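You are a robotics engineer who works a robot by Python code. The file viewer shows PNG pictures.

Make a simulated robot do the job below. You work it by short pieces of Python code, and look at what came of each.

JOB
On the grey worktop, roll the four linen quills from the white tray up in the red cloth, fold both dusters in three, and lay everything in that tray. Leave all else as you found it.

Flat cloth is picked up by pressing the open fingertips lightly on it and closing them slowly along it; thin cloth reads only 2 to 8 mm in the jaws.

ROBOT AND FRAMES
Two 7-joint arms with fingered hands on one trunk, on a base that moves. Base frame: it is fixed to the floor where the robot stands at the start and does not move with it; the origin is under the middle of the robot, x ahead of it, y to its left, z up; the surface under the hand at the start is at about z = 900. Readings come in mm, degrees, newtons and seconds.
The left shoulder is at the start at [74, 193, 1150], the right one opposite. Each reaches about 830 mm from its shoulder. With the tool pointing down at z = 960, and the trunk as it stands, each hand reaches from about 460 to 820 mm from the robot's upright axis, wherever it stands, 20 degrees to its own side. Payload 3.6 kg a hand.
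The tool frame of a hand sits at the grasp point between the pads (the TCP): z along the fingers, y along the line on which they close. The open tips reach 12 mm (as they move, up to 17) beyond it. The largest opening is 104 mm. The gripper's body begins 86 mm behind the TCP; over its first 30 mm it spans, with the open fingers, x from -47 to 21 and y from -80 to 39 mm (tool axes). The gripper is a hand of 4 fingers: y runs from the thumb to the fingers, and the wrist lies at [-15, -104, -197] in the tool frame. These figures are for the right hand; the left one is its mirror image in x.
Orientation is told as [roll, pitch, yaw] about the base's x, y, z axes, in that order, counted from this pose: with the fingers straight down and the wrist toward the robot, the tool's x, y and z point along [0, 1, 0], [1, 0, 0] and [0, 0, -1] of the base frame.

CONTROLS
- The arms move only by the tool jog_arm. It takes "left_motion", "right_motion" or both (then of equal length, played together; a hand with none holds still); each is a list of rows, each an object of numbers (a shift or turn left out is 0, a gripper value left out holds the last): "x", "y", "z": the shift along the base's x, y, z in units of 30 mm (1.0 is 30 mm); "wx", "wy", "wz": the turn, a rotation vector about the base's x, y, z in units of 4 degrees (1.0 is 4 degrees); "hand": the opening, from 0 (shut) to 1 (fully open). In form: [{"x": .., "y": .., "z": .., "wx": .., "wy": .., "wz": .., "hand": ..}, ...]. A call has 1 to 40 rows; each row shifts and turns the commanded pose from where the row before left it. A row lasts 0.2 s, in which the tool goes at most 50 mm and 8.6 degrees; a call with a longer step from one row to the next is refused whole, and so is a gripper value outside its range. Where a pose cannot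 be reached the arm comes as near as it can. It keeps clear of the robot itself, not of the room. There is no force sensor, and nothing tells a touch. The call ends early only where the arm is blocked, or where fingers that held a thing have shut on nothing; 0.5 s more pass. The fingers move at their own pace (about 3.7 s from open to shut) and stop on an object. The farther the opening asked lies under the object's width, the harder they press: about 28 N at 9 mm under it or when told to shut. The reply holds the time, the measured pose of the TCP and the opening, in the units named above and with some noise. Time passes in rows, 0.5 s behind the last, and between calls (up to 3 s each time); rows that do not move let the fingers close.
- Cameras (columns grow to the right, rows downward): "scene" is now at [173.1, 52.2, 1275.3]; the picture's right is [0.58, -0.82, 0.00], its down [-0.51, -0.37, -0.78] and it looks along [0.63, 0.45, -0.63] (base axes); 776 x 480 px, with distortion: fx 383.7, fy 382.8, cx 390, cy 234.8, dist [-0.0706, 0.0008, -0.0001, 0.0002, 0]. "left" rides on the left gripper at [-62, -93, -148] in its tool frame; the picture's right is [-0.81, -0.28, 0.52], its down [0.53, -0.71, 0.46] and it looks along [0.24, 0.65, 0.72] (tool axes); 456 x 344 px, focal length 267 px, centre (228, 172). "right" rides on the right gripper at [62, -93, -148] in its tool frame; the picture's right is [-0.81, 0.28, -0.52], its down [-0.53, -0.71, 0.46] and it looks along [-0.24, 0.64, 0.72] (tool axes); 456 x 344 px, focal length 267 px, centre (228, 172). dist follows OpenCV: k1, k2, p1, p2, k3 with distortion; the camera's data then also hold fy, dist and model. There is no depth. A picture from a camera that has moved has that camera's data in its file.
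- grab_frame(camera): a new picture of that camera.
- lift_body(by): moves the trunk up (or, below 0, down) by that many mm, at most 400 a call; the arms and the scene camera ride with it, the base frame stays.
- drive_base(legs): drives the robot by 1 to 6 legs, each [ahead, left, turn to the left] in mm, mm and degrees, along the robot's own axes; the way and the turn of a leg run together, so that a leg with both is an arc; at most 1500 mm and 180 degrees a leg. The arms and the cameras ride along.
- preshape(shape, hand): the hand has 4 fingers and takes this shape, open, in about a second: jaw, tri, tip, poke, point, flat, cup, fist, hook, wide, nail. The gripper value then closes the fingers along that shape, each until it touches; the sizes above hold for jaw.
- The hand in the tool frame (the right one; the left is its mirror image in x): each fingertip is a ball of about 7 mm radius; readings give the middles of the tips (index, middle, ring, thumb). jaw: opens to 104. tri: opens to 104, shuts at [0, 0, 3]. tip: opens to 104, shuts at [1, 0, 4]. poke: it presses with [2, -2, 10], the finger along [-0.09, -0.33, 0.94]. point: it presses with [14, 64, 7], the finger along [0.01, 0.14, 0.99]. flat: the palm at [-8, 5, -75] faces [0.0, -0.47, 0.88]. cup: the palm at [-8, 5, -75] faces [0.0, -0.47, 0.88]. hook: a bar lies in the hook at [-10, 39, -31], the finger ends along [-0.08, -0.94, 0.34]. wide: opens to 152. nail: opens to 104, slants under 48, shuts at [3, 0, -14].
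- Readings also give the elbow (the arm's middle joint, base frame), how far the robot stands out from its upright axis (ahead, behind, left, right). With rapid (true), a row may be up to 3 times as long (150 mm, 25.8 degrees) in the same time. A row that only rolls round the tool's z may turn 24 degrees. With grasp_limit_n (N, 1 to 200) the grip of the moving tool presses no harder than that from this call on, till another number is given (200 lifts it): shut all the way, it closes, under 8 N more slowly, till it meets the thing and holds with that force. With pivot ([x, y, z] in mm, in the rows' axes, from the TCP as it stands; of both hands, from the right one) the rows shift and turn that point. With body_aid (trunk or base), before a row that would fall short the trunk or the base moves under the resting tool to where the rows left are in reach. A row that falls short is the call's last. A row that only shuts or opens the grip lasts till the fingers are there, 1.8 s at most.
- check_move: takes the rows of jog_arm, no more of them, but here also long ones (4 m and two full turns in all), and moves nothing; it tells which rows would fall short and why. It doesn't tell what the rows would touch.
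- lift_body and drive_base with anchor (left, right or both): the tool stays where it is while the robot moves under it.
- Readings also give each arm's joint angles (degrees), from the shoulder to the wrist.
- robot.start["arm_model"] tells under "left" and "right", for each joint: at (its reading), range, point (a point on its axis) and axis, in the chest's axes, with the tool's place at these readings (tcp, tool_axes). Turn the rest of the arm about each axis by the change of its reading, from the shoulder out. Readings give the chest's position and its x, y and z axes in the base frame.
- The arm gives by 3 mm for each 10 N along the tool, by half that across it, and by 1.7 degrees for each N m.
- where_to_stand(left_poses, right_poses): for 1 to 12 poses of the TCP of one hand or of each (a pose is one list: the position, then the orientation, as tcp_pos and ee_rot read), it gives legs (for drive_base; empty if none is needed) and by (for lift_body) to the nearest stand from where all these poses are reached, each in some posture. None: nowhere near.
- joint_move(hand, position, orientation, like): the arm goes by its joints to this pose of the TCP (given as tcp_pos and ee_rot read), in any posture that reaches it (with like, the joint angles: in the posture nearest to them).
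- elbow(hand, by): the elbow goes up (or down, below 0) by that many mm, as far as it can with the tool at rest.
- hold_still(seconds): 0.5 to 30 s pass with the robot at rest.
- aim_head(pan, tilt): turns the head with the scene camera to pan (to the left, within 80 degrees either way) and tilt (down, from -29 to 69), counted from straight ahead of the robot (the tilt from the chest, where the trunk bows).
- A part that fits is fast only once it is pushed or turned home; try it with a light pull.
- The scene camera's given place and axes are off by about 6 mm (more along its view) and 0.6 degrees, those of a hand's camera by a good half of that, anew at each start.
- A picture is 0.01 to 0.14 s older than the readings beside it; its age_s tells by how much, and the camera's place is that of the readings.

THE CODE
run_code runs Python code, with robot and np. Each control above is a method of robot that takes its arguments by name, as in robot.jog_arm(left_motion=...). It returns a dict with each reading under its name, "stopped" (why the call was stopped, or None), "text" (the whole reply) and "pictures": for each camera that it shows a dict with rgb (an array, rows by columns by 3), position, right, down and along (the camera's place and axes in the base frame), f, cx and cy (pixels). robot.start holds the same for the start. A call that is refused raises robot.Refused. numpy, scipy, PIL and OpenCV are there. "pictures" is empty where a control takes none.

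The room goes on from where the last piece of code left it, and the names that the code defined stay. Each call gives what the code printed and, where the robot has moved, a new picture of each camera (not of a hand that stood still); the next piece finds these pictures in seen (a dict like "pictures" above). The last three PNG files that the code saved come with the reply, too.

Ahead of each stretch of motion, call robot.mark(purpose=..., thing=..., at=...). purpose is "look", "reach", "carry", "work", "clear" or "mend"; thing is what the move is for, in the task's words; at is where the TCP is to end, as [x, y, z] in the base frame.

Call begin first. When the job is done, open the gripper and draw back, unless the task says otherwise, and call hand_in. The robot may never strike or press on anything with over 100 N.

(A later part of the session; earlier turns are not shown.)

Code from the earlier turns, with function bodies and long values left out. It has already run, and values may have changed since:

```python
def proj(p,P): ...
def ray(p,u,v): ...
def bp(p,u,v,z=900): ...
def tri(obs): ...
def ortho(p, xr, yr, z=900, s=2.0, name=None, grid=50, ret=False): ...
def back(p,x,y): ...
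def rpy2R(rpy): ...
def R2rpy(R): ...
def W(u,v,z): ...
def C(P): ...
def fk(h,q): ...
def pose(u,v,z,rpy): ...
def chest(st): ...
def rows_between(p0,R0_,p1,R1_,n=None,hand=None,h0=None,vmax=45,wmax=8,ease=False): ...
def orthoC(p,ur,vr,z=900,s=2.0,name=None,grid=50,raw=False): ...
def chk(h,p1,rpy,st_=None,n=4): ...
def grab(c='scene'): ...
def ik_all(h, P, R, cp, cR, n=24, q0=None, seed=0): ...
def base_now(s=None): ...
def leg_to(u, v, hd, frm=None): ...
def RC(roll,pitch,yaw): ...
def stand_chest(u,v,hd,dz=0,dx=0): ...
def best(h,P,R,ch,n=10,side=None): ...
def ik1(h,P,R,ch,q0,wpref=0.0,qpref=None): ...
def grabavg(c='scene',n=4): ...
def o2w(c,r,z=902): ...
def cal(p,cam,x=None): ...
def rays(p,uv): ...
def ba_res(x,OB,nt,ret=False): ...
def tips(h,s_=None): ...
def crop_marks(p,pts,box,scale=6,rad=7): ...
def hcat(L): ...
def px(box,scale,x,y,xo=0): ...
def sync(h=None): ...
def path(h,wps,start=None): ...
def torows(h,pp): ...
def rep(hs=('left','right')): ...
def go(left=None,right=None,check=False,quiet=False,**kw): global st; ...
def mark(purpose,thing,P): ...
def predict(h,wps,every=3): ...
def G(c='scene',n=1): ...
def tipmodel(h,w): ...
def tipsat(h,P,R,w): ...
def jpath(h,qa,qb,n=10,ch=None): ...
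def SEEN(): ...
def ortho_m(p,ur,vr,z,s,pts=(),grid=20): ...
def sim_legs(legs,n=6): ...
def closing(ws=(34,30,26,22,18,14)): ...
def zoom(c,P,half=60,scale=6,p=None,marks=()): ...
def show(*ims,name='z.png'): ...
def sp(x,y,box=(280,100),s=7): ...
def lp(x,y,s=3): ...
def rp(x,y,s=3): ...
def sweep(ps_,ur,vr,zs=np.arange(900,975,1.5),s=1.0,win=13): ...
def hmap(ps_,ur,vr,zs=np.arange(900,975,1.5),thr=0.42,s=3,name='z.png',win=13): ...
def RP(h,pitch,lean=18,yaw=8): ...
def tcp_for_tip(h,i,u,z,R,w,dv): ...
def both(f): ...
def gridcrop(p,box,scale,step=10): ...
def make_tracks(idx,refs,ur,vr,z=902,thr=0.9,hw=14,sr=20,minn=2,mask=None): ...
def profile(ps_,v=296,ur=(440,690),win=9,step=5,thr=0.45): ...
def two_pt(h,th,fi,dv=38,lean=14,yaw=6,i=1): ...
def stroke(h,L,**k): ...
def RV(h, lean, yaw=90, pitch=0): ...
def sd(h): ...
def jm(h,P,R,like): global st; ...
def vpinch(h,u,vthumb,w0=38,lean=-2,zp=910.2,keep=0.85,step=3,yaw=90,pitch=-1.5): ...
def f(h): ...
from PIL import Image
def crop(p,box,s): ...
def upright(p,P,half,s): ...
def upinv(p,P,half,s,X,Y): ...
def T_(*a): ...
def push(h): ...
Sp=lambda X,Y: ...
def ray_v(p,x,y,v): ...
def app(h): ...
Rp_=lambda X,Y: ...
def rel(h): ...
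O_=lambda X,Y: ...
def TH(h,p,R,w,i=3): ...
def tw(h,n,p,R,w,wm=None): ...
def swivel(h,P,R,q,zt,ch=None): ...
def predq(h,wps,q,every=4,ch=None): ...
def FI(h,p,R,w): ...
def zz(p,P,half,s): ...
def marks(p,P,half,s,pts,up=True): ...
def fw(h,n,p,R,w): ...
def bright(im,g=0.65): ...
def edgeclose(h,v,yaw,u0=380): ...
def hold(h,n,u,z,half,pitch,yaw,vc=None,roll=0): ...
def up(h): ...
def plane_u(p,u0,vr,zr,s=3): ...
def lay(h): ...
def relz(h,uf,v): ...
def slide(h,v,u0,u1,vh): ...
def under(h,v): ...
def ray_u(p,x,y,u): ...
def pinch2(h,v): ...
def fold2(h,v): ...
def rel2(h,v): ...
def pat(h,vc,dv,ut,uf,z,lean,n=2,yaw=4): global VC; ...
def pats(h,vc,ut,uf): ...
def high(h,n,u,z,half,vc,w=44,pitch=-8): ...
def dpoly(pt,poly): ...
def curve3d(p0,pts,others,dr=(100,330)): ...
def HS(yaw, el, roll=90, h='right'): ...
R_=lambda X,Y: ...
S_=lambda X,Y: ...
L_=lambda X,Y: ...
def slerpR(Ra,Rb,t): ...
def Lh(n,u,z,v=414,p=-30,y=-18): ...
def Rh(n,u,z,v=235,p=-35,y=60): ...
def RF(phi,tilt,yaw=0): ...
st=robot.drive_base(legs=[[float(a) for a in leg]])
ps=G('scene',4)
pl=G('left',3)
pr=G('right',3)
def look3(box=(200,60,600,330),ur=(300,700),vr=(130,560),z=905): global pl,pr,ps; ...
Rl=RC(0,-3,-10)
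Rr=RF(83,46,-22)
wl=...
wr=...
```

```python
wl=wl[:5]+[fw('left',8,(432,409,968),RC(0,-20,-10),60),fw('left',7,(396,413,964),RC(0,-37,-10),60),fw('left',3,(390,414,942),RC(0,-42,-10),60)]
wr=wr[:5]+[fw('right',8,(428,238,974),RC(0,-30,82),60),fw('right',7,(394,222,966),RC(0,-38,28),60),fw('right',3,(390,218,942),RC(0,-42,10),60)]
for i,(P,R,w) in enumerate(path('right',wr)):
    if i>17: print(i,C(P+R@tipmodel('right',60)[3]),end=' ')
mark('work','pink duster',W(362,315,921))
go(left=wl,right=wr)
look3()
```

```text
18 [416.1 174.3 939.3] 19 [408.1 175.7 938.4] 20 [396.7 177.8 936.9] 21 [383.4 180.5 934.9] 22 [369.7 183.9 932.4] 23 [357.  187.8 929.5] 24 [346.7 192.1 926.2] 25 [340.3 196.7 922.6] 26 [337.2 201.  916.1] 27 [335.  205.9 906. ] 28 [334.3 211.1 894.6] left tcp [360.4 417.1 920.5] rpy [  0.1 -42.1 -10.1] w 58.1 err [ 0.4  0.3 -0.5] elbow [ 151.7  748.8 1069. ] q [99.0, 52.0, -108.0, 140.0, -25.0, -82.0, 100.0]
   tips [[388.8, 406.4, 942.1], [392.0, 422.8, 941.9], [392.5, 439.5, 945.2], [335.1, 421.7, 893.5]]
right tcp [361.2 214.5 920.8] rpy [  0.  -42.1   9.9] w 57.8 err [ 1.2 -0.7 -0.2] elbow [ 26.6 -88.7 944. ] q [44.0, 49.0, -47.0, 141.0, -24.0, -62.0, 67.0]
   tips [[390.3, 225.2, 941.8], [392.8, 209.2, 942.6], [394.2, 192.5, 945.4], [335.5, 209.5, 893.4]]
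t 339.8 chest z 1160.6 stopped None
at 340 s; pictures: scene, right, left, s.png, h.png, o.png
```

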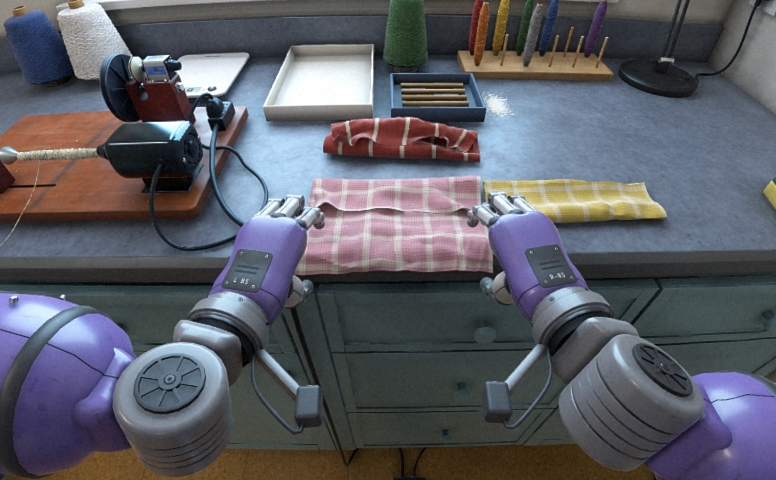

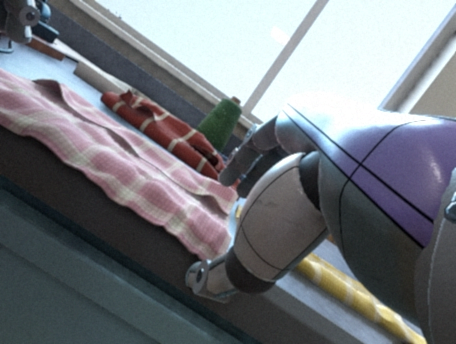

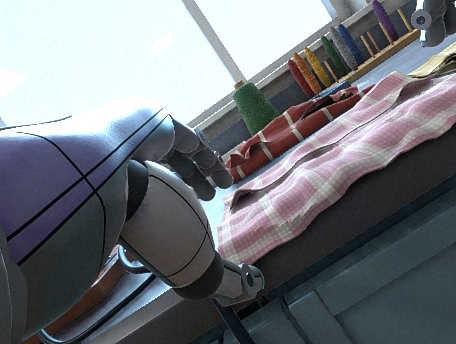

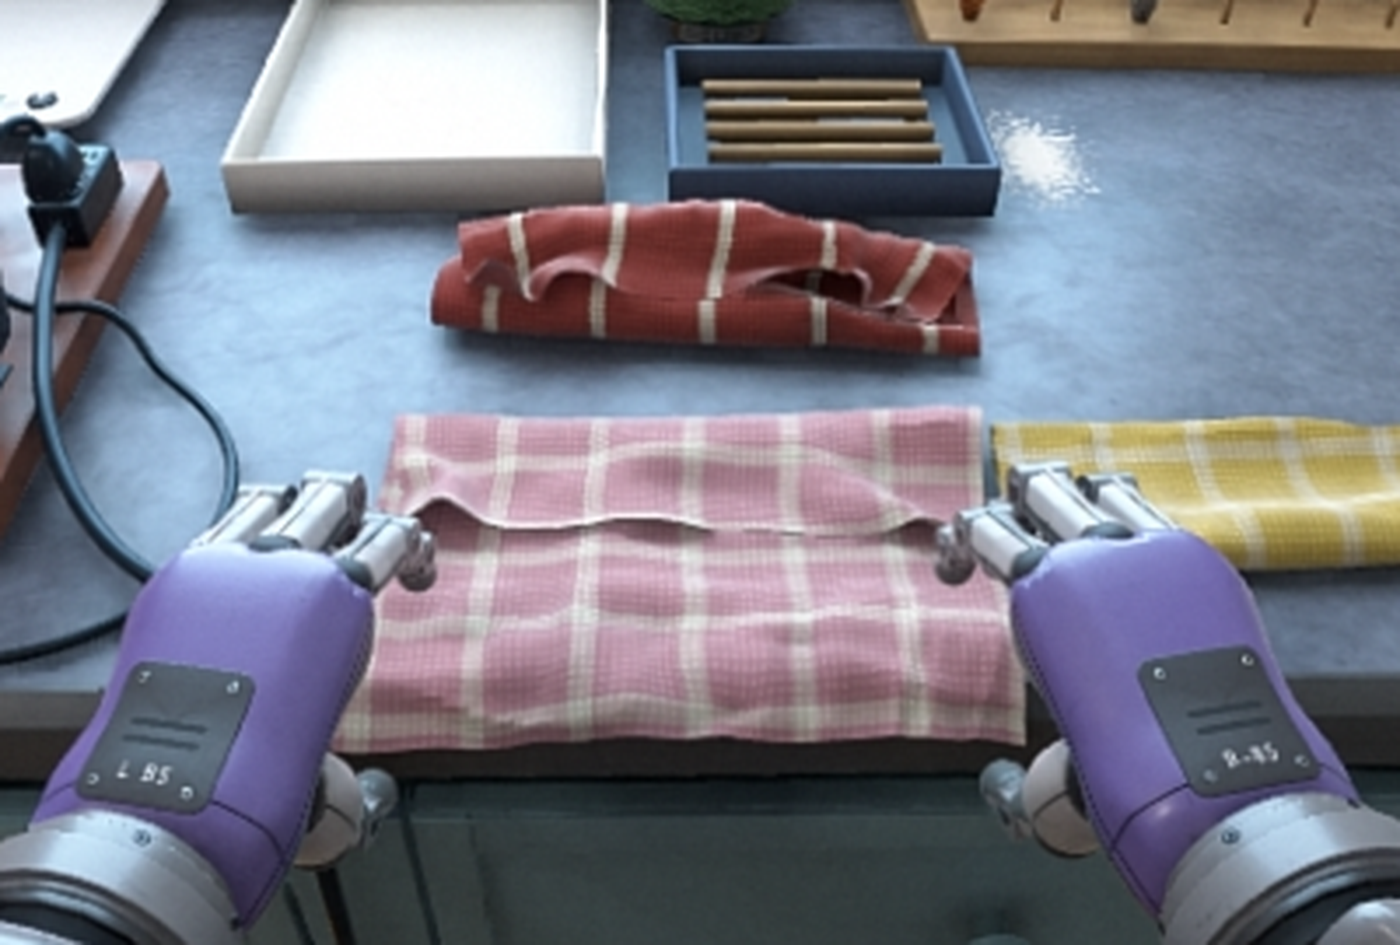

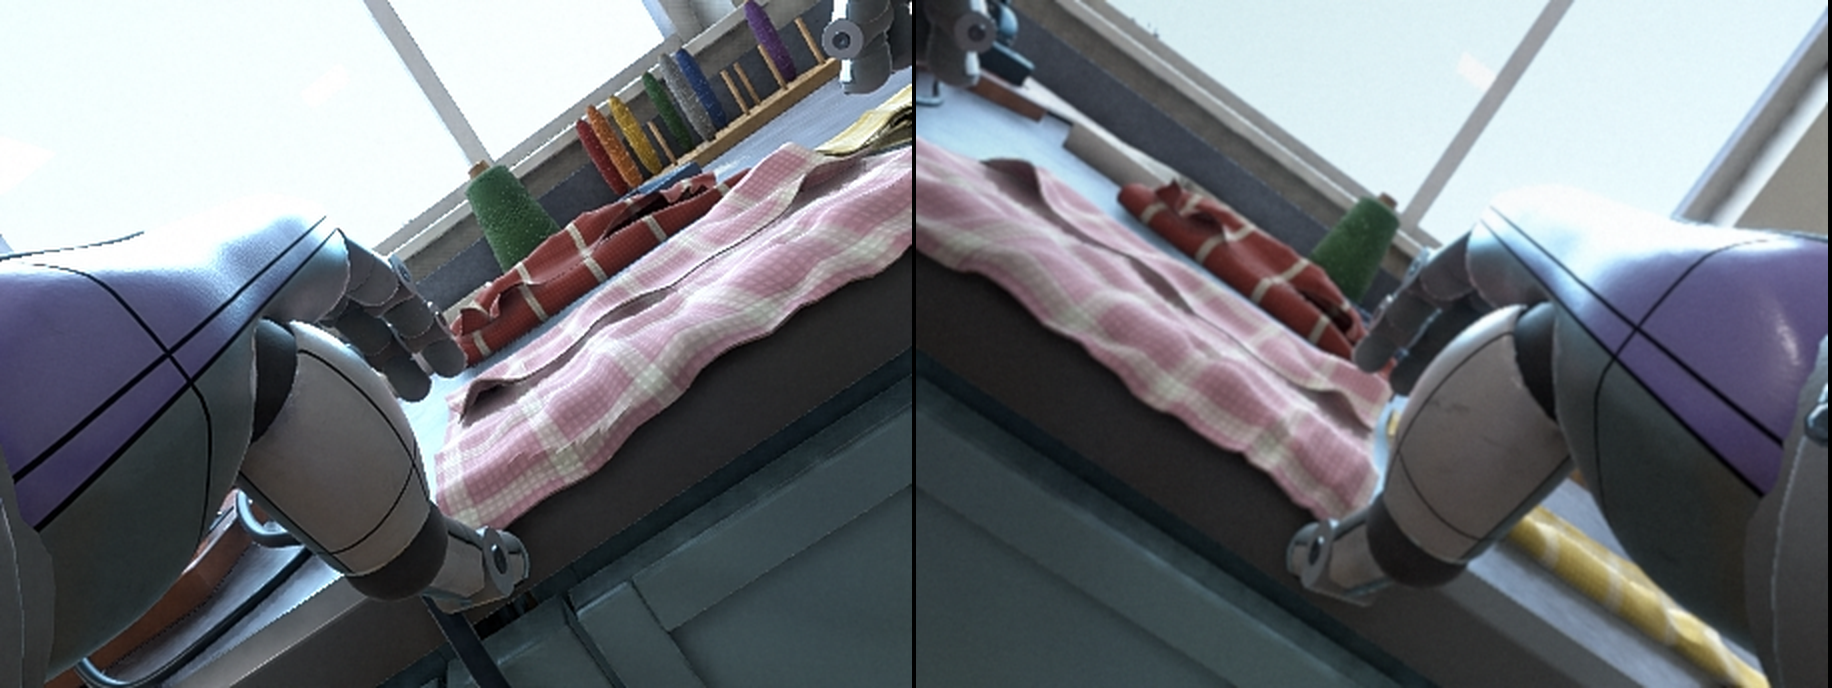

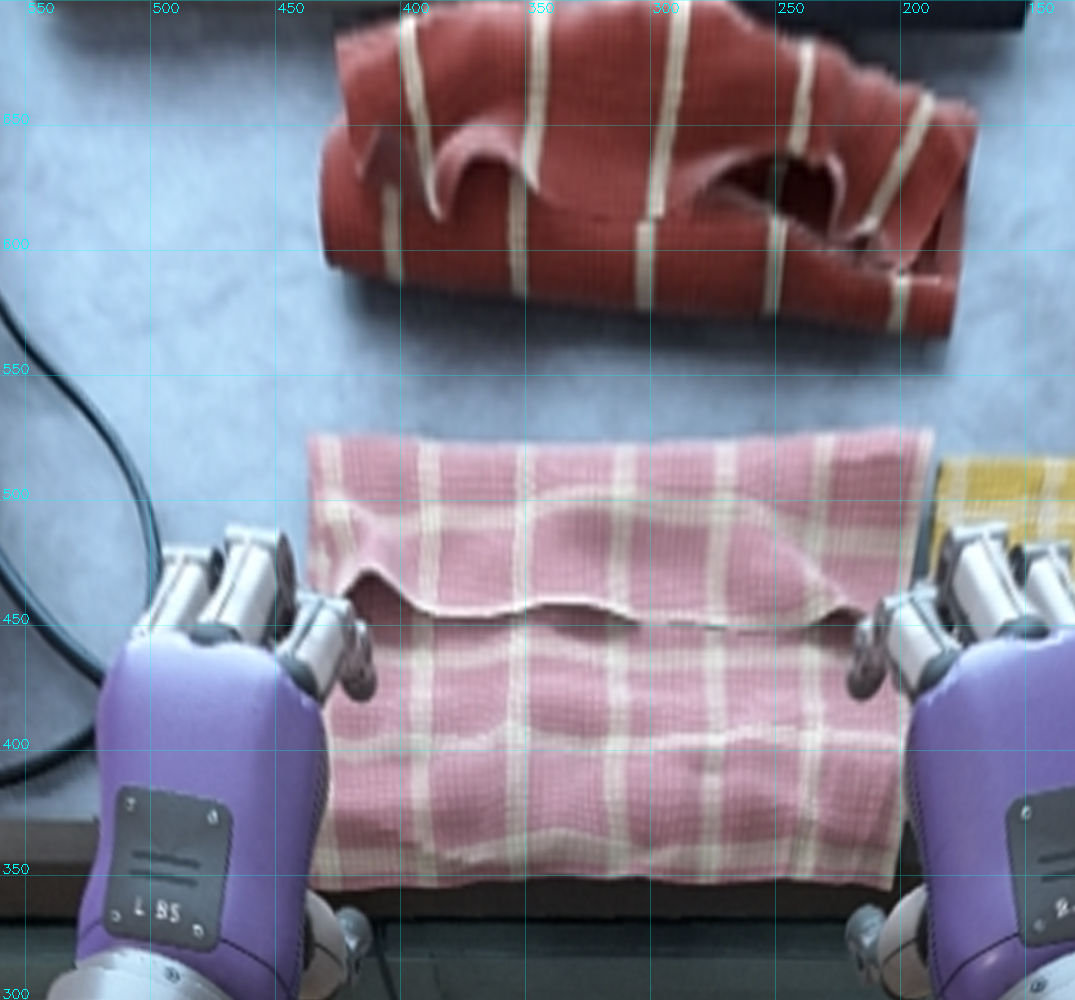

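```python
print(T_((ps,334.0,273.4),(pl,287.5,243.5)))
print(T_((ps,462.0,271.2),(pr,174.5,234)))
a,oa=marks(pl,W(360,400,897),70,5,[W(357,v,897) for v in (380,400,420,440)])
b,ob=marks(pr,W(360,235,897),70,5,[W(357,v,897) for v in (200,220,240,260)])
show(bright(a,1.3),bright(b,1.3),name='a.png');print(oa,ob)
for h,v in (('left',414),('right',220)):
    for n,P,R,w in under(h,v)+pinch2(h,v):
        if P is not None: print(h,w,C(P+tipmodel(h,w)@R.T).tolist())
```

```text
(array([358. , 392.8, 889. ]), array([[-0.6, -0.1],
       [ 1. , -0.4]]))
(array([352.9, 236.5, 897.2]), array([[ 0.8, -0.2],
       [-1.4, -0.4]]))
(202, 168) (106, 161)
left 60 [[382.5, 405.7, 920.7], [385.5, 422.3, 921.3], [384.8, 438.6, 925.1], [337.1, 417.7, 864.5]]
left 41 [[379.9, 405.7, 906.7], [382.1, 422.3, 906.9], [380.0, 438.2, 910.8], [351.7, 414.2, 860.7]]
left 24 [[379.0, 405.6, 906.9], [381.0, 422.4, 907.1], [379.6, 438.4, 910.8], [356.6, 413.8, 876.8]]
left 14 [[372.1, 405.6, 912.0], [373.9, 422.4, 912.0], [372.8, 438.5, 915.6], [354.9, 413.3, 889.8]]
left 3 [[365.1, 405.6, 916.0], [366.9, 422.4, 916.0], [366.0, 438.6, 919.3], [353.9, 412.7, 902.6]]
left 0 [[363.1, 405.5, 918.0], [364.9, 422.5, 918.0], [364.0, 438.6, 921.3], [353.8, 412.6, 906.8]]
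left 0 [[383.8, 405.6, 945.0], [386.2, 422.4, 945.0], [387.2, 438.4, 948.9], [371.5, 413.4, 937.9]]
right 60 [[382.5, 228.3, 920.7], [385.5, 211.7, 921.3], [384.8, 195.4, 925.1], [337.1, 216.3, 864.5]]
right 41 [[379.9, 228.3, 906.7], [382.1, 211.7, 906.9], [380.0, 195.8, 910.8], [351.7, 219.8, 860.7]]
right 24 [[379.0, 228.4, 906.9], [381.0, 211.6, 907.1], [379.6, 195.6, 910.8], [356.6, 220.2, 876.8]]
right 14 [[372.1, 228.4, 912.0], [373.9, 211.6, 912.0], [372.8, 195.5, 915.6], [354.9, 220.7, 889.8]]
right 3 [[365.1, 228.4, 916.0], [366.9, 211.6, 916.0], [366.0, 195.4, 919.3], [353.9, 221.3, 902.6]]
right 0 [[363.1, 228.5, 918.0], [364.9, 211.5, 918.0], [364.0, 195.4, 921.3], [353.8, 221.4, 906.8]]
right 0 [[383.8, 228.4, 945.0], [386.2, 211.6, 945.0], [387.2, 195.6, 948.9], [371.5, 220.6, 937.9]]
at 340 s; pictures: a.png
```

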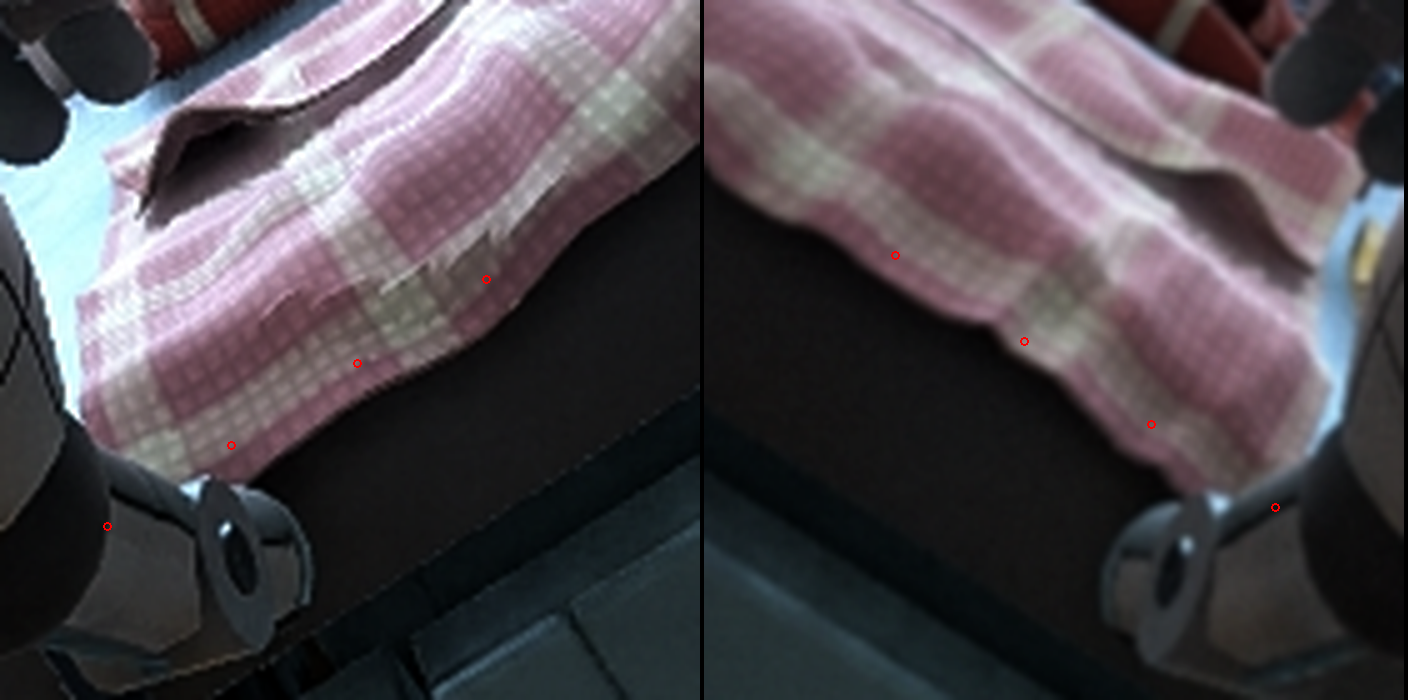

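```python
def pinch2b(h,v,dp=3,du=1.5):
    s=1 if h=='left' else -1
    return [fw(h,3,(380,v,907),RC(0,-55-dp,-s*6),24),fw(h,2,(373+du,v,911),RC(0,-54-dp*.7,-s*6),14),fw(h,2,(366+du,v,915.5),RC(0,-52-dp*.3,-s*6),3),fw(h,1,(364+du,v,918),RC(0,-52,-s*6),0),(2,None,None,0),
            fw(h,3,(385,v,945),RC(0,-32,-s*8),0)]
wl=under('left',415)+pinch2b('left',415,3,1.5);wr=under('right',220)+pinch2b('right',220,1.5,0.5)
mark('reach','pink duster',W(380,318,943))
go(left=wl,right=wr)
look3()
```

```text
left tcp [377.3 412.6 945.4] rpy [  0.  -32.2  -8.3] w 0.0 err [ 0.6 -1.   0.7] elbow [ 169.6  741.3 1098.1] q [107.0, 50.0, -100.0, 140.0, -0.0, -82.0, 94.0]
   tips [[380.1, 408.9, 942.9], [381.2, 423.3, 943.5], [380.8, 440.5, 946.1], [374.1, 415.8, 938.9]]
right tcp [377.3 221.6 944.4] rpy [  0.  -31.9   8.1] w 0.0 err [ 0.6  0.2 -0.3] elbow [ 76.6 -61.8 941. ] q [55.0, 42.0, -43.0, 140.0, -2.0, -77.0, 54.0]
   tips [[381.1, 224.4, 942.3], [384.2, 211.4, 943.6], [380.5, 193.7, 944.1], [374.9, 217.2, 939.2]]
t 344.3 chest z 1161.1 stopped None
at 348 s; pictures: scene, right, left, s.png, h.png, o.png
```

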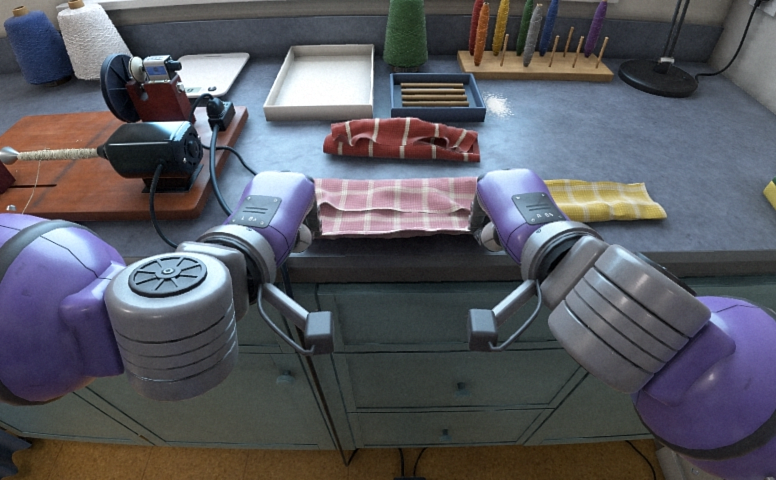

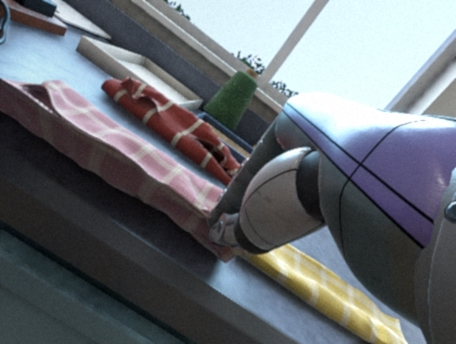

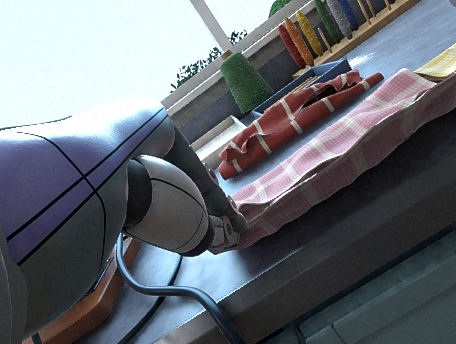

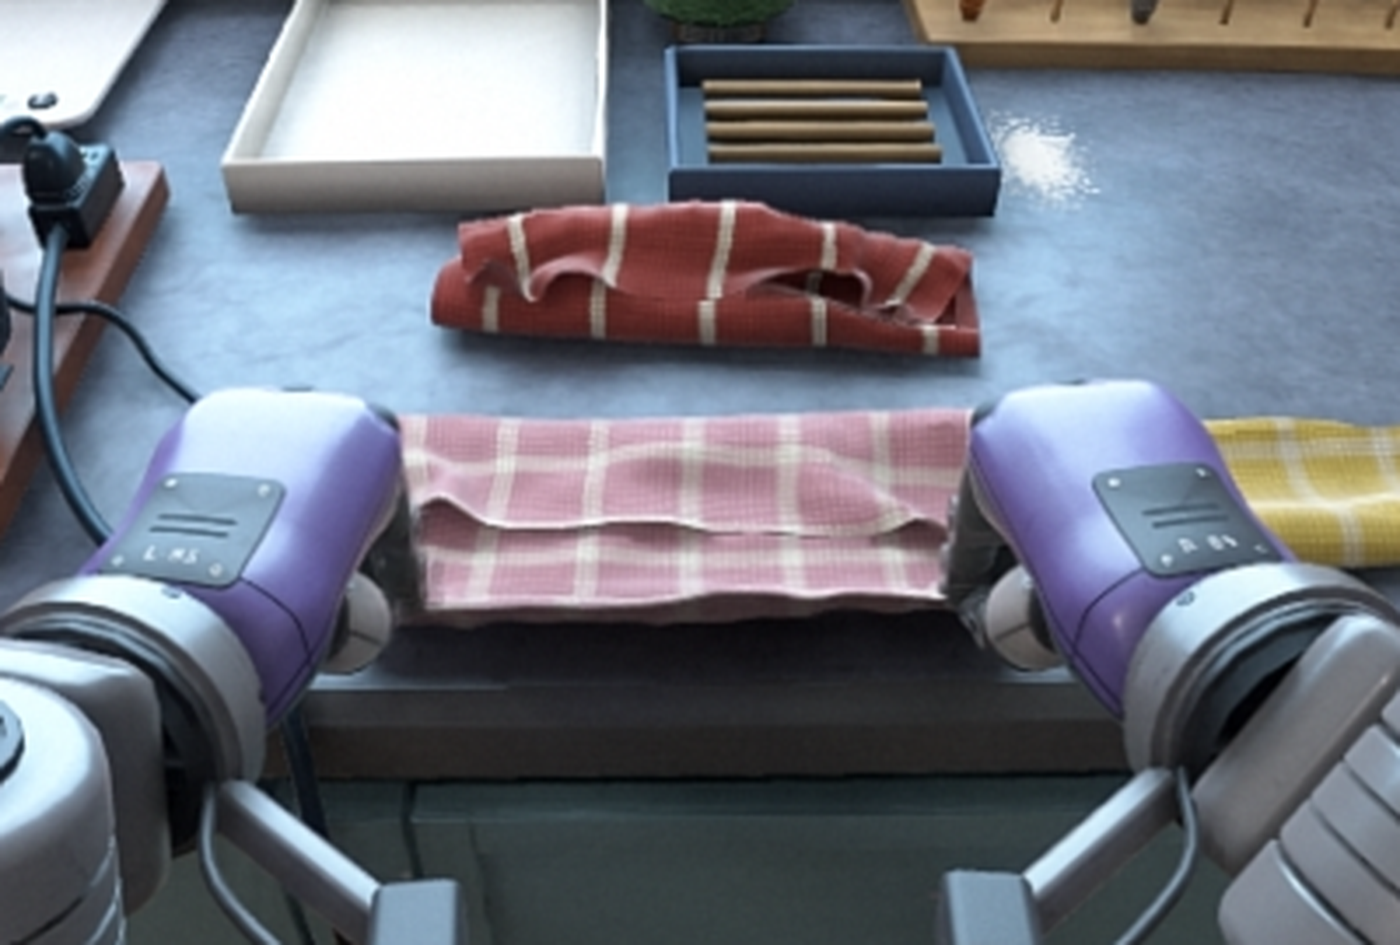

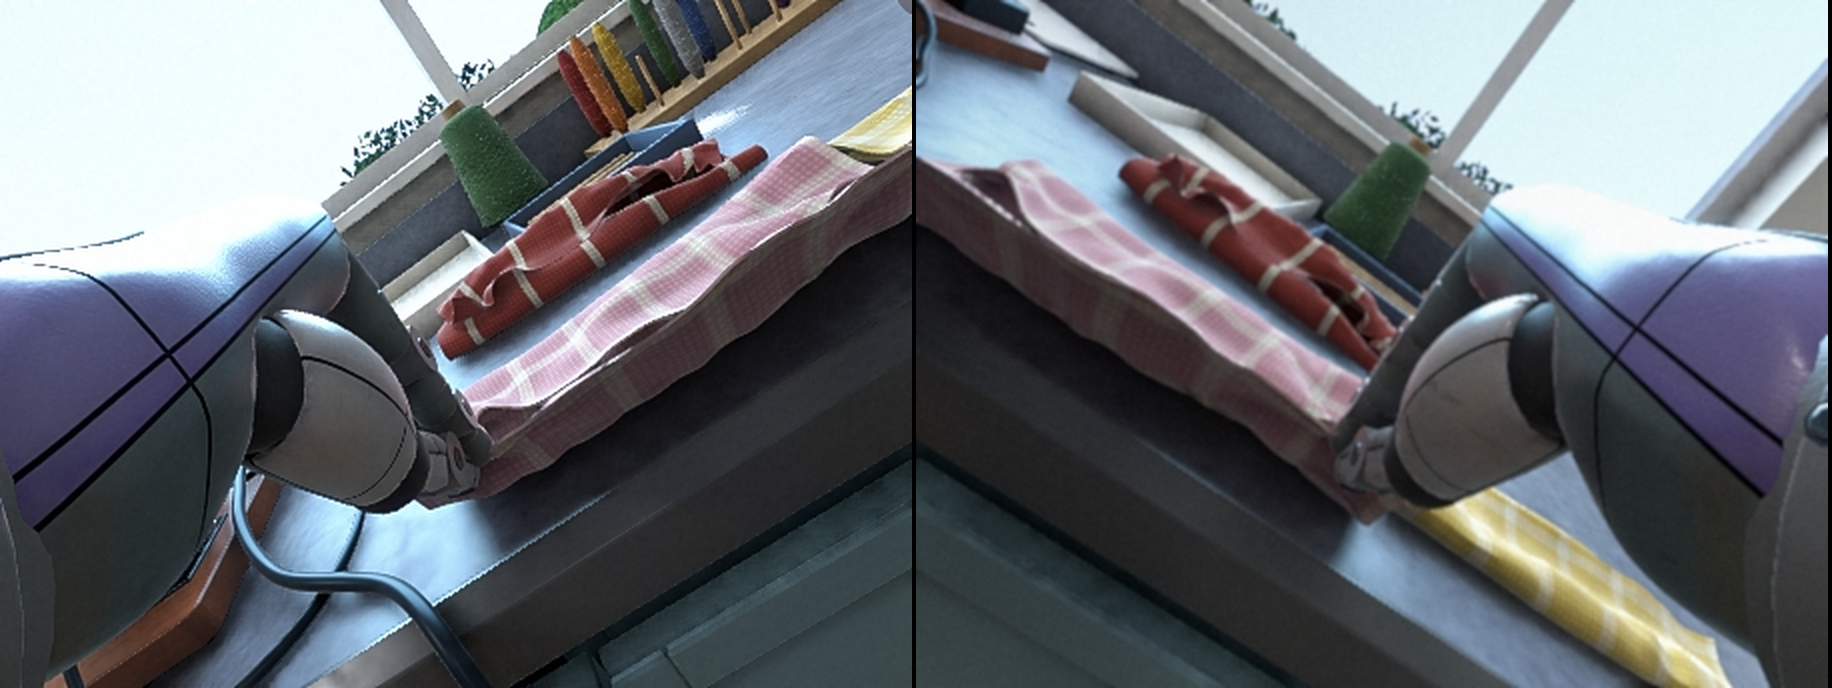

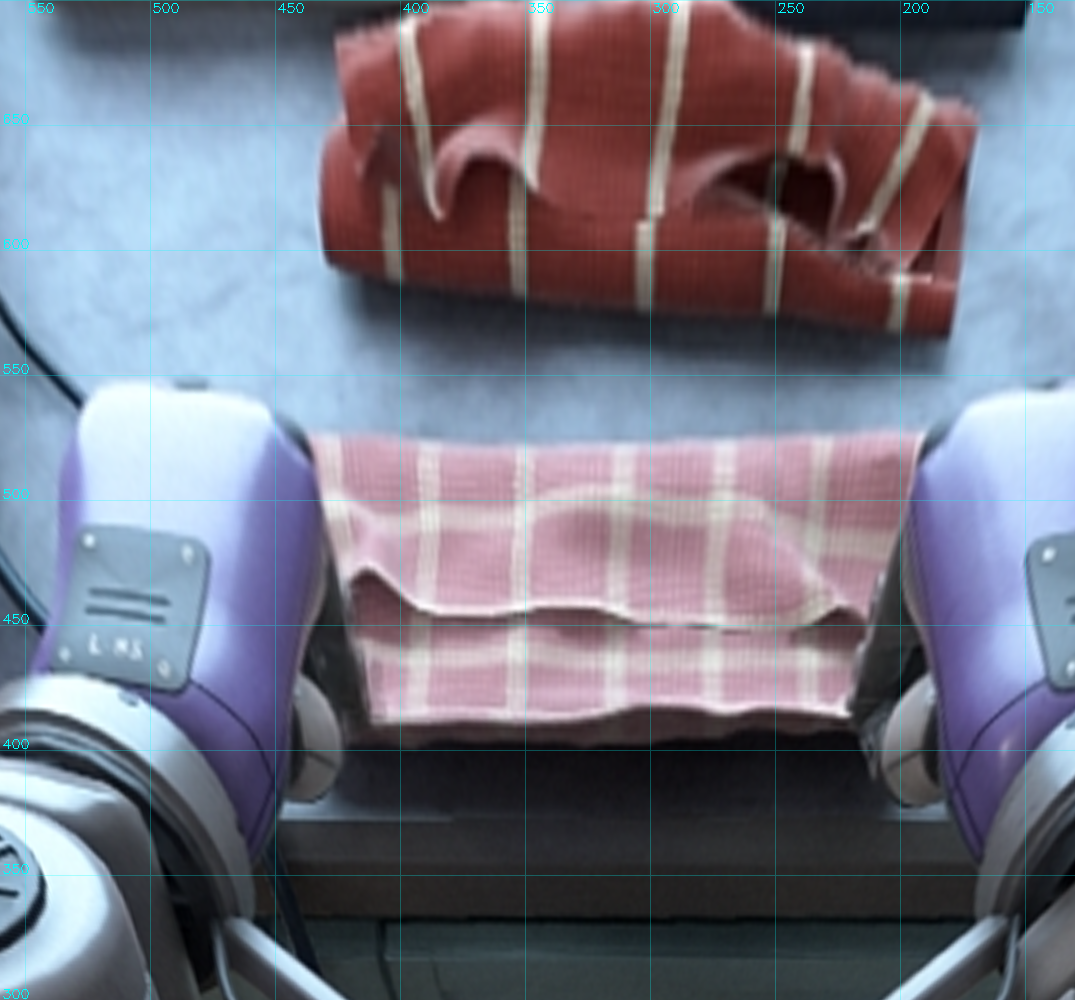

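```python
def fold2b(h,v,d=10):
    s=1 if h=='left' else -1
    return [fw(h,3,(417,v+s*1,963),RC(0,-10,-s*8),0),fw(h,3,(452+d*.7,v+s*2,959),RC(0,8,-s*8),0),fw(h,2,(476+d,v+s*2,940),RC(0,17,-s*8),0),fw(h,2,(488+d,v+s*2,923),RC(0,22,-s*8),0)]
def rel2b(h,v,vc,d=10):
    s=1 if h=='left' else -1
    return [tw(h,2,(475+d,v,924),RC(0,10,-s*8),11),tw(h,3,(476+d,v,921),RC(0,-10,-s*8),28),tw(h,2,(490+d,v,915),RC(0,-12,-s*8),30),tw(h,1,(492+d,v,912),RC(0,-12,-s*8),30),tw(h,2,(490+d,v,945),RC(0,-10,-s*8),28),
            fw(h,4,(490,vc+s*48,955),RP(h,0,12,6),36)]
wl=fold2b('left',414)+rel2b('left',417,317);wr=fold2b('right',218)+rel2b('right',215,317)
for h,w_ in (('left',wl),('right',wr)):
    for n,P,R,w in w_[3:]: print(h,w,C(P+tipmodel(h,w)@R.T).tolist())
mark('work','pink duster',W(492,317,923))
go(left=wl,right=wr)
look3()
```

```text
left 0 [[496.8, 407.6, 923.0], [499.2, 424.4, 923.0], [503.8, 439.9, 926.3], [484.3, 415.4, 929.5]]
left 11 [[508.9, 407.7, 918.3], [511.3, 424.5, 918.2], [515.4, 439.9, 922.3], [485.0, 417.0, 924.0]]
left 28 [[526.3, 405.6, 926.5], [528.9, 422.2, 926.4], [531.6, 437.7, 931.4], [486.0, 417.0, 921.0]]
left 30 [[542.0, 405.4, 922.3], [544.6, 422.0, 922.2], [547.1, 437.5, 927.2], [500.0, 417.0, 915.0]]
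left 30 [[544.0, 405.4, 919.3], [546.6, 422.0, 919.2], [549.1, 437.5, 924.2], [502.0, 417.0, 912.0]]
left 28 [[540.3, 405.6, 950.5], [542.9, 422.2, 950.4], [545.6, 437.7, 955.4], [500.0, 417.0, 945.0]]
left 36 [[489.0, 356.9, 956.8], [491.0, 373.1, 953.2], [494.1, 389.2, 954.8], [440.4, 367.9, 957.6]]
right 0 [[496.8, 224.4, 923.0], [499.2, 207.6, 923.0], [503.8, 192.1, 926.3], [484.3, 216.6, 929.5]]
right 11 [[508.9, 224.3, 918.3], [511.3, 207.5, 918.2], [515.4, 192.1, 922.3], [485.0, 215.0, 924.0]]
right 28 [[526.3, 226.4, 926.5], [528.9, 209.8, 926.4], [531.6, 194.3, 931.4], [486.0, 215.0, 921.0]]
right 30 [[542.0, 226.6, 922.3], [544.6, 210.0, 922.2], [547.1, 194.5, 927.2], [500.0, 215.0, 915.0]]
right 30 [[544.0, 226.6, 919.3], [546.6, 210.0, 919.2], [549.1, 194.5, 924.2], [502.0, 215.0, 912.0]]
right 28 [[540.3, 226.4, 950.5], [542.9, 209.8, 950.4], [545.6, 194.3, 955.4], [500.0, 215.0, 945.0]]
right 36 [[489.0, 277.1, 956.8], [491.0, 260.9, 953.2], [494.1, 244.8, 954.8], [440.4, 266.1, 957.6]]
left tcp [466.4 366.1 960.1] rpy [-12.2   0.1  -6. ] w 34.0 err [ 0.9  0.1 -0.1] elbow [ 221.3  682.3 1144. ] q [118.0, 37.0, -88.0, 102.0, 61.0, -64.0, 70.0]
   tips [[490.7, 356.6, 957.6], [492.2, 373.9, 954.2], [494.7, 390.6, 954.9], [440.5, 368.6, 956.9]]
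right tcp [466.2 268.  959.9] rpy [12.1  0.   6.1] w 34.0 err [ 0.6  0.  -0.3] elbow [199.3  29.5 989. ] q [82.0, 23.0, -37.0, 103.0, 38.0, -92.0, 43.0]
   tips [[490.1, 277.7, 957.2], [492.4, 262.0, 954.2], [494.3, 242.7, 953.8], [440.1, 266.3, 957.3]]
t 354.5 chest z 1160.0 stopped None
at 355 s; pictures: scene, right, left, s.png, h.png, o.png
```

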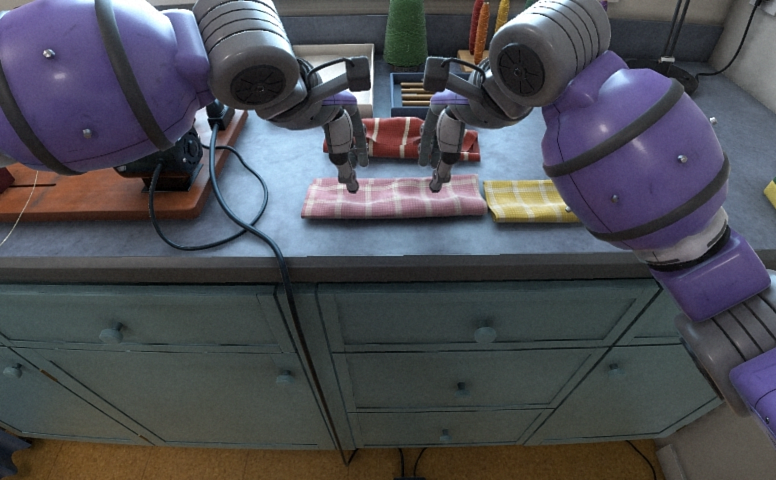

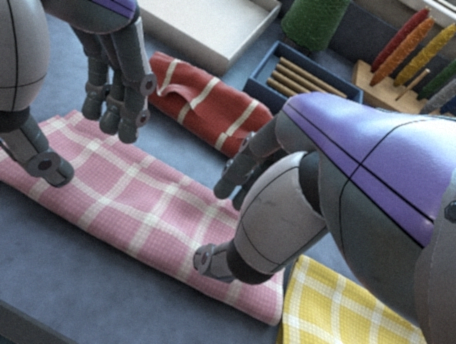

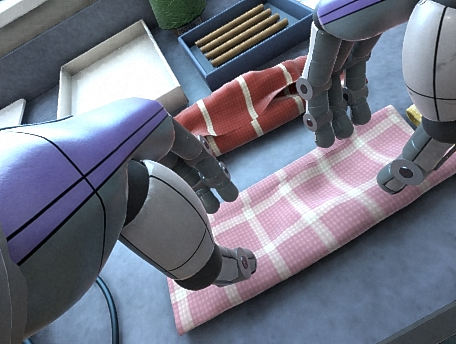

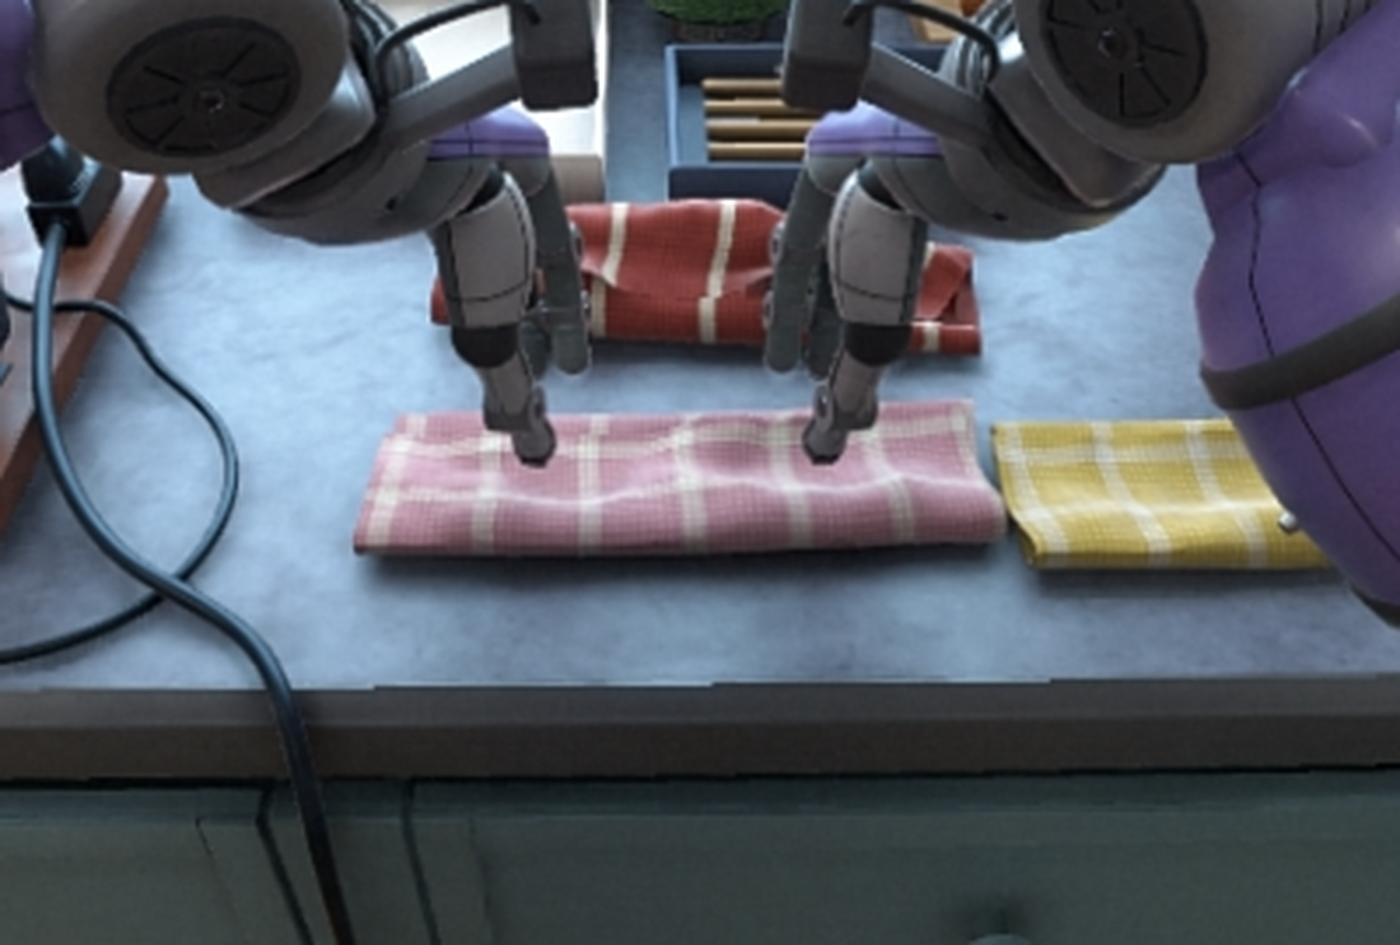

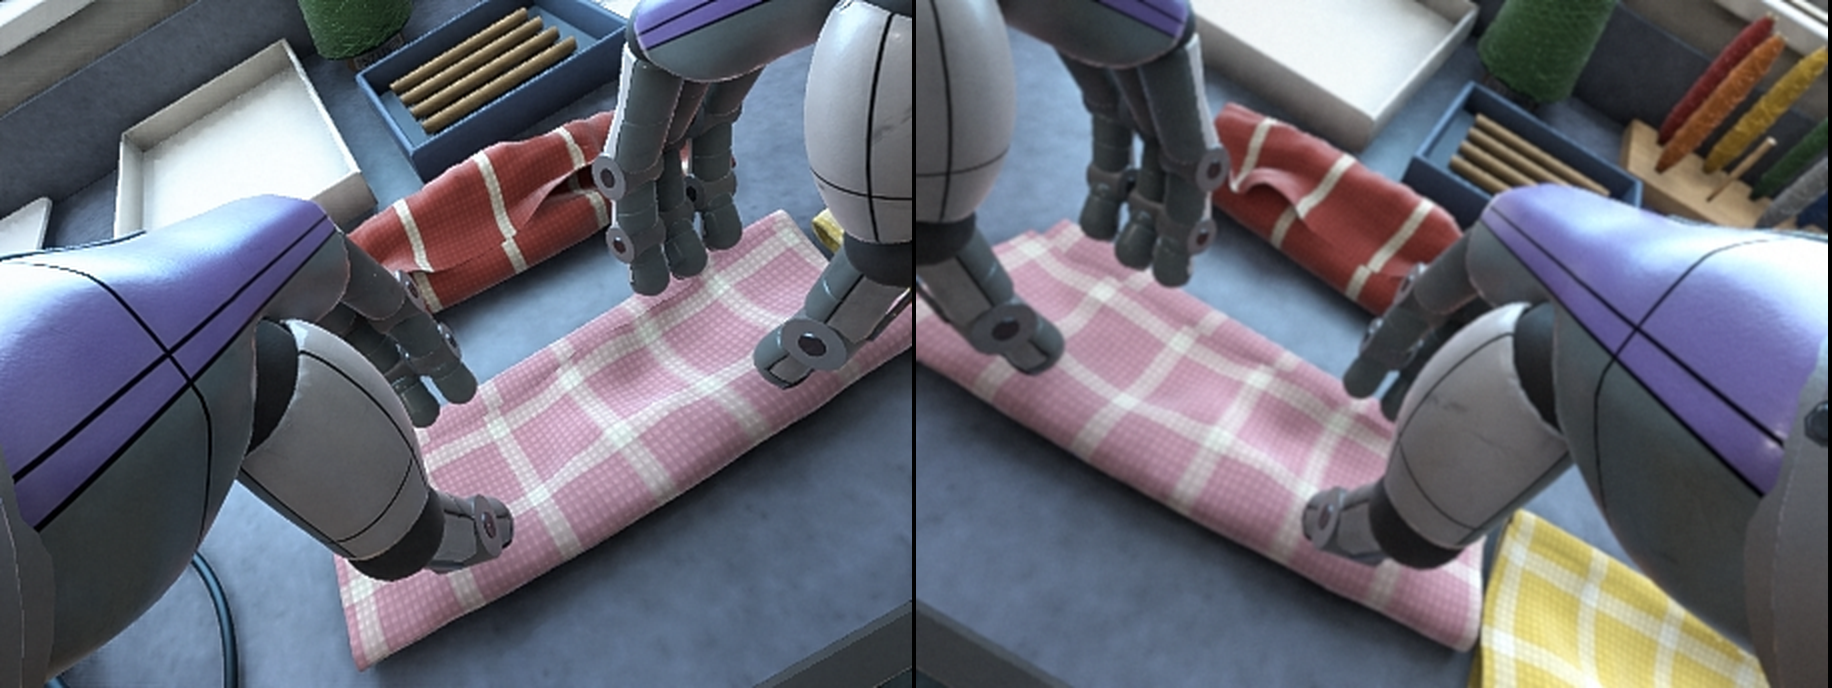

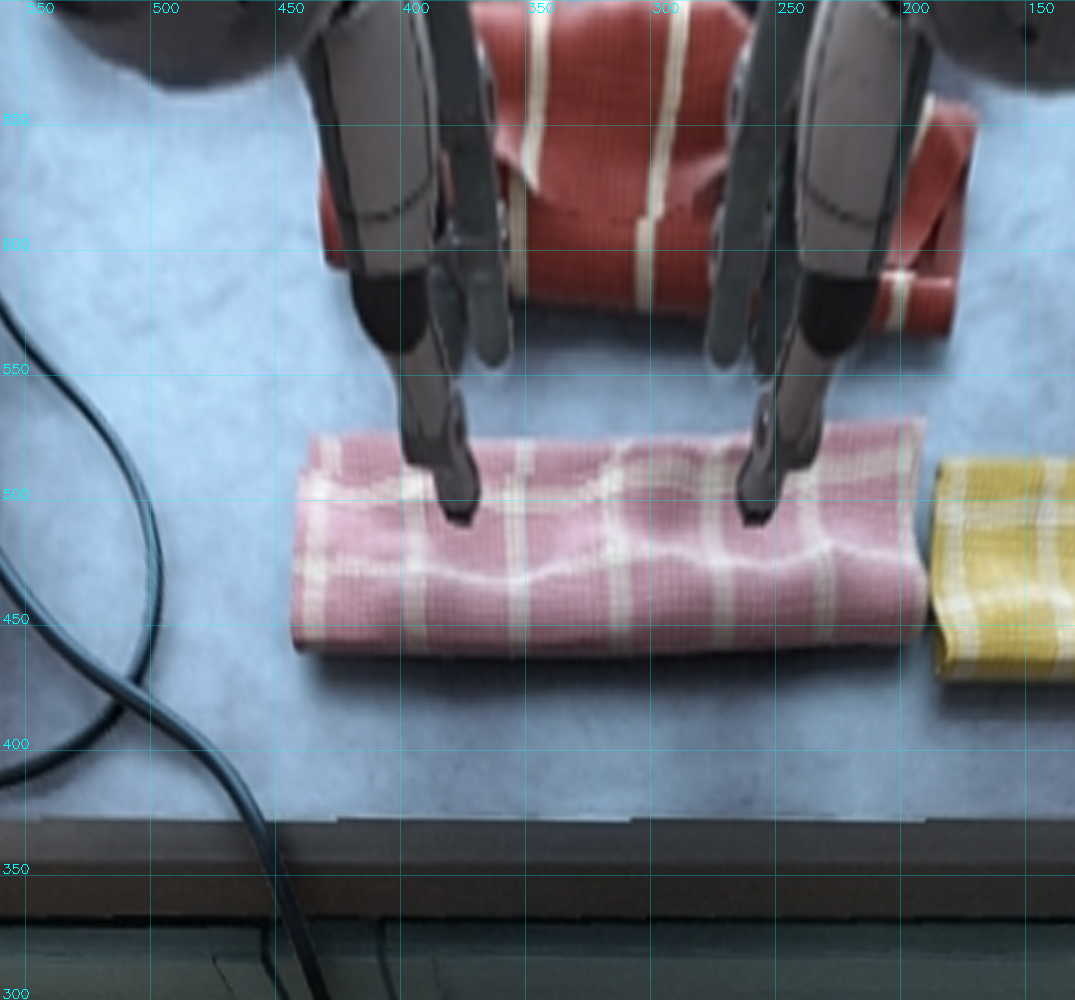

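```python
print([k for k in st if k not in('text','pictures')]);print([l for l in st['text'].split('\n') if 'stand' in l or 'out' in l])
wl=pats('left',317,446,503);wr=pats('right',317,446,503)
# on to above the outer ends, turning the hands on the way
wl+=[(14,W(474,405,985),RV('left',0,90),42)]
wr+=[(14,W(462,10,990),RV('right',0,90),42)]
for h,w_ in (('left',wl),('right',wr)):
    for n,P,R,w in w_[1:6:4]: print(h,round(w),C(P+tipmodel(h,w)@R.T).tolist())
predict('right',wr,5);predict('left',wl,5)
go(left=wl,right=wr,check=True)
```

```text
['stopped', 't', 'left_tcp_pos', 'left_ee_rot', 'left_width', 'left_shape', 'left_fingertips', 'left_joint angles', 'left_elbow', 'right_tcp_pos', 'right_ee_rot', 'right_width', 'right_shape', 'right_fingertips', 'right_joint angles', 'right_elbow', "left joints allow a turn about the tool's z of", "right joints allow a turn about the tool's z of", 'trunk travel left (down, up)', 'robot x, y, heading', 'stands out', 'chest position', 'chest axes', 'head pan, tilt']
["left joints allow a turn about the tool's z of: [120.0, -130.0]", "right joints allow a turn about the tool's z of: [130.0, -120.0]", 'stands out: [650.0, 260.0, 420.0, 370.0]']
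left 43 [[501.4, 352.4, 910.8], [503.0, 368.7, 907.2], [505.6, 384.9, 909.0], [446.0, 362.2, 911.8]]
left 43 [[501.4, 401.0, 909.3], [503.0, 417.6, 907.9], [505.6, 433.3, 912.0], [446.0, 410.5, 911.1]]
right 43 [[501.4, 281.6, 910.8], [503.0, 265.3, 907.2], [505.6, 249.1, 909.0], [446.0, 271.8, 911.8]]
right 43 [[501.4, 233.0, 909.3], [503.0, 216.4, 907.9], [505.6, 200.7, 912.0], [446.0, 223.5, 911.1]]
0 [470.  270.5 952.4] [88.0, 28.0, -48.0, 102.0, 44.0, -85.0, 50.0] 0.0 elb [ 204.4    3.8 1018. ] wr [ 371.1  205.3 1142.1]
5 [474.5 273.  914.3] [84.0, 28.0, -50.0, 100.0, 40.0, -81.0, 51.0] 0.0 elb [ 196.2    6.2 1001.2] wr [ 374.1  210.2 1104. ]
10 [474.5 226.1 923.4] [88.0, 33.0, -53.0, 102.0, 41.0, -84.0, 49.0] 0.0 elb [ 194.3  -19.  1023.6] wr [ 372.3  188.5 1118.7]
15 [474.4 220.4 950.4] [93.0, 36.0, -54.0, 101.0, 48.0, -82.0, 43.0] 0.0 elb [ 197.3  -30.6 1046. ] wr [ 375.7  174.4 1145.7]
20 [472.  176.8 974.8] [94.0, 42.0, -48.0, 93.0, 74.0, -76.0, -0.0] 0.0 elb [ 182.1  -59.5 1062.5] wr [ 406.    89.4 1169.8]
25 [466.6  85.6 987.8] [103.0, 47.0, -55.0, 71.0, 101.0, -85.0, -50.0] 0.0 elb [ 177.7  -77.8 1102.9] wr [ 449.7  -20.7 1183.8]
end [128.0, 45.0, -102.0, 47.0, 135.0, -90.0, -89.0] [ 188.7  -68.6 1181.6] [ 477.   -94.4 1187.2]
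0 [470.  363.5 952.4] [117.0, 36.0, -89.0, 101.0, 59.0, -64.0, 71.0] 0.0 elb [ 224.4  678.2 1140.9] wr [ 371.2  428.7 1142.2]
5 [474.5 361.  914.3] [114.0, 35.0, -91.0, 99.0, 54.0, -61.0, 74.0] 0.0 elb [ 226.5  672.1 1122.1] wr [ 374.2  423.8 1104.1]
10 [474.5 407.9 923.4] [117.0, 38.0, -92.0, 101.0, 55.0, -66.0, 69.0] 0.0 elb [ 217.4  689.3 1137.1] wr [ 372.4  445.5 1118.9]
15 [474.4 411.  949.8] [119.0, 40.0, -91.0, 101.0, 61.0, -65.0, 60.0] 0.0 elb [ 213.1  696.3 1149.6] wr [ 375.9  456.9 1145.3]
20 [474.4 410.5 971.8] [119.0, 42.0, -86.0, 93.0, 84.0, -56.0, 13.0] 0.0 elb [ 206.9  705.  1149.5] wr [ 408.3  497.9 1166.8]
25 [474.2 408.1 983.2] [116.0, 36.0, -78.0, 78.0, 105.0, -67.0, -33.0] 0.0 elb [ 223.3  679.9 1138.6] wr [ 457.3  514.4 1179.2]
end [116.0, 30.0, -76.0, 66.0, 112.0, -78.0, -56.0] [ 239.3  649.1 1137.5] [ 488.9  509.4 1182.2]
CHECK: every row is in reach
at 355 s; pictures: scene
```

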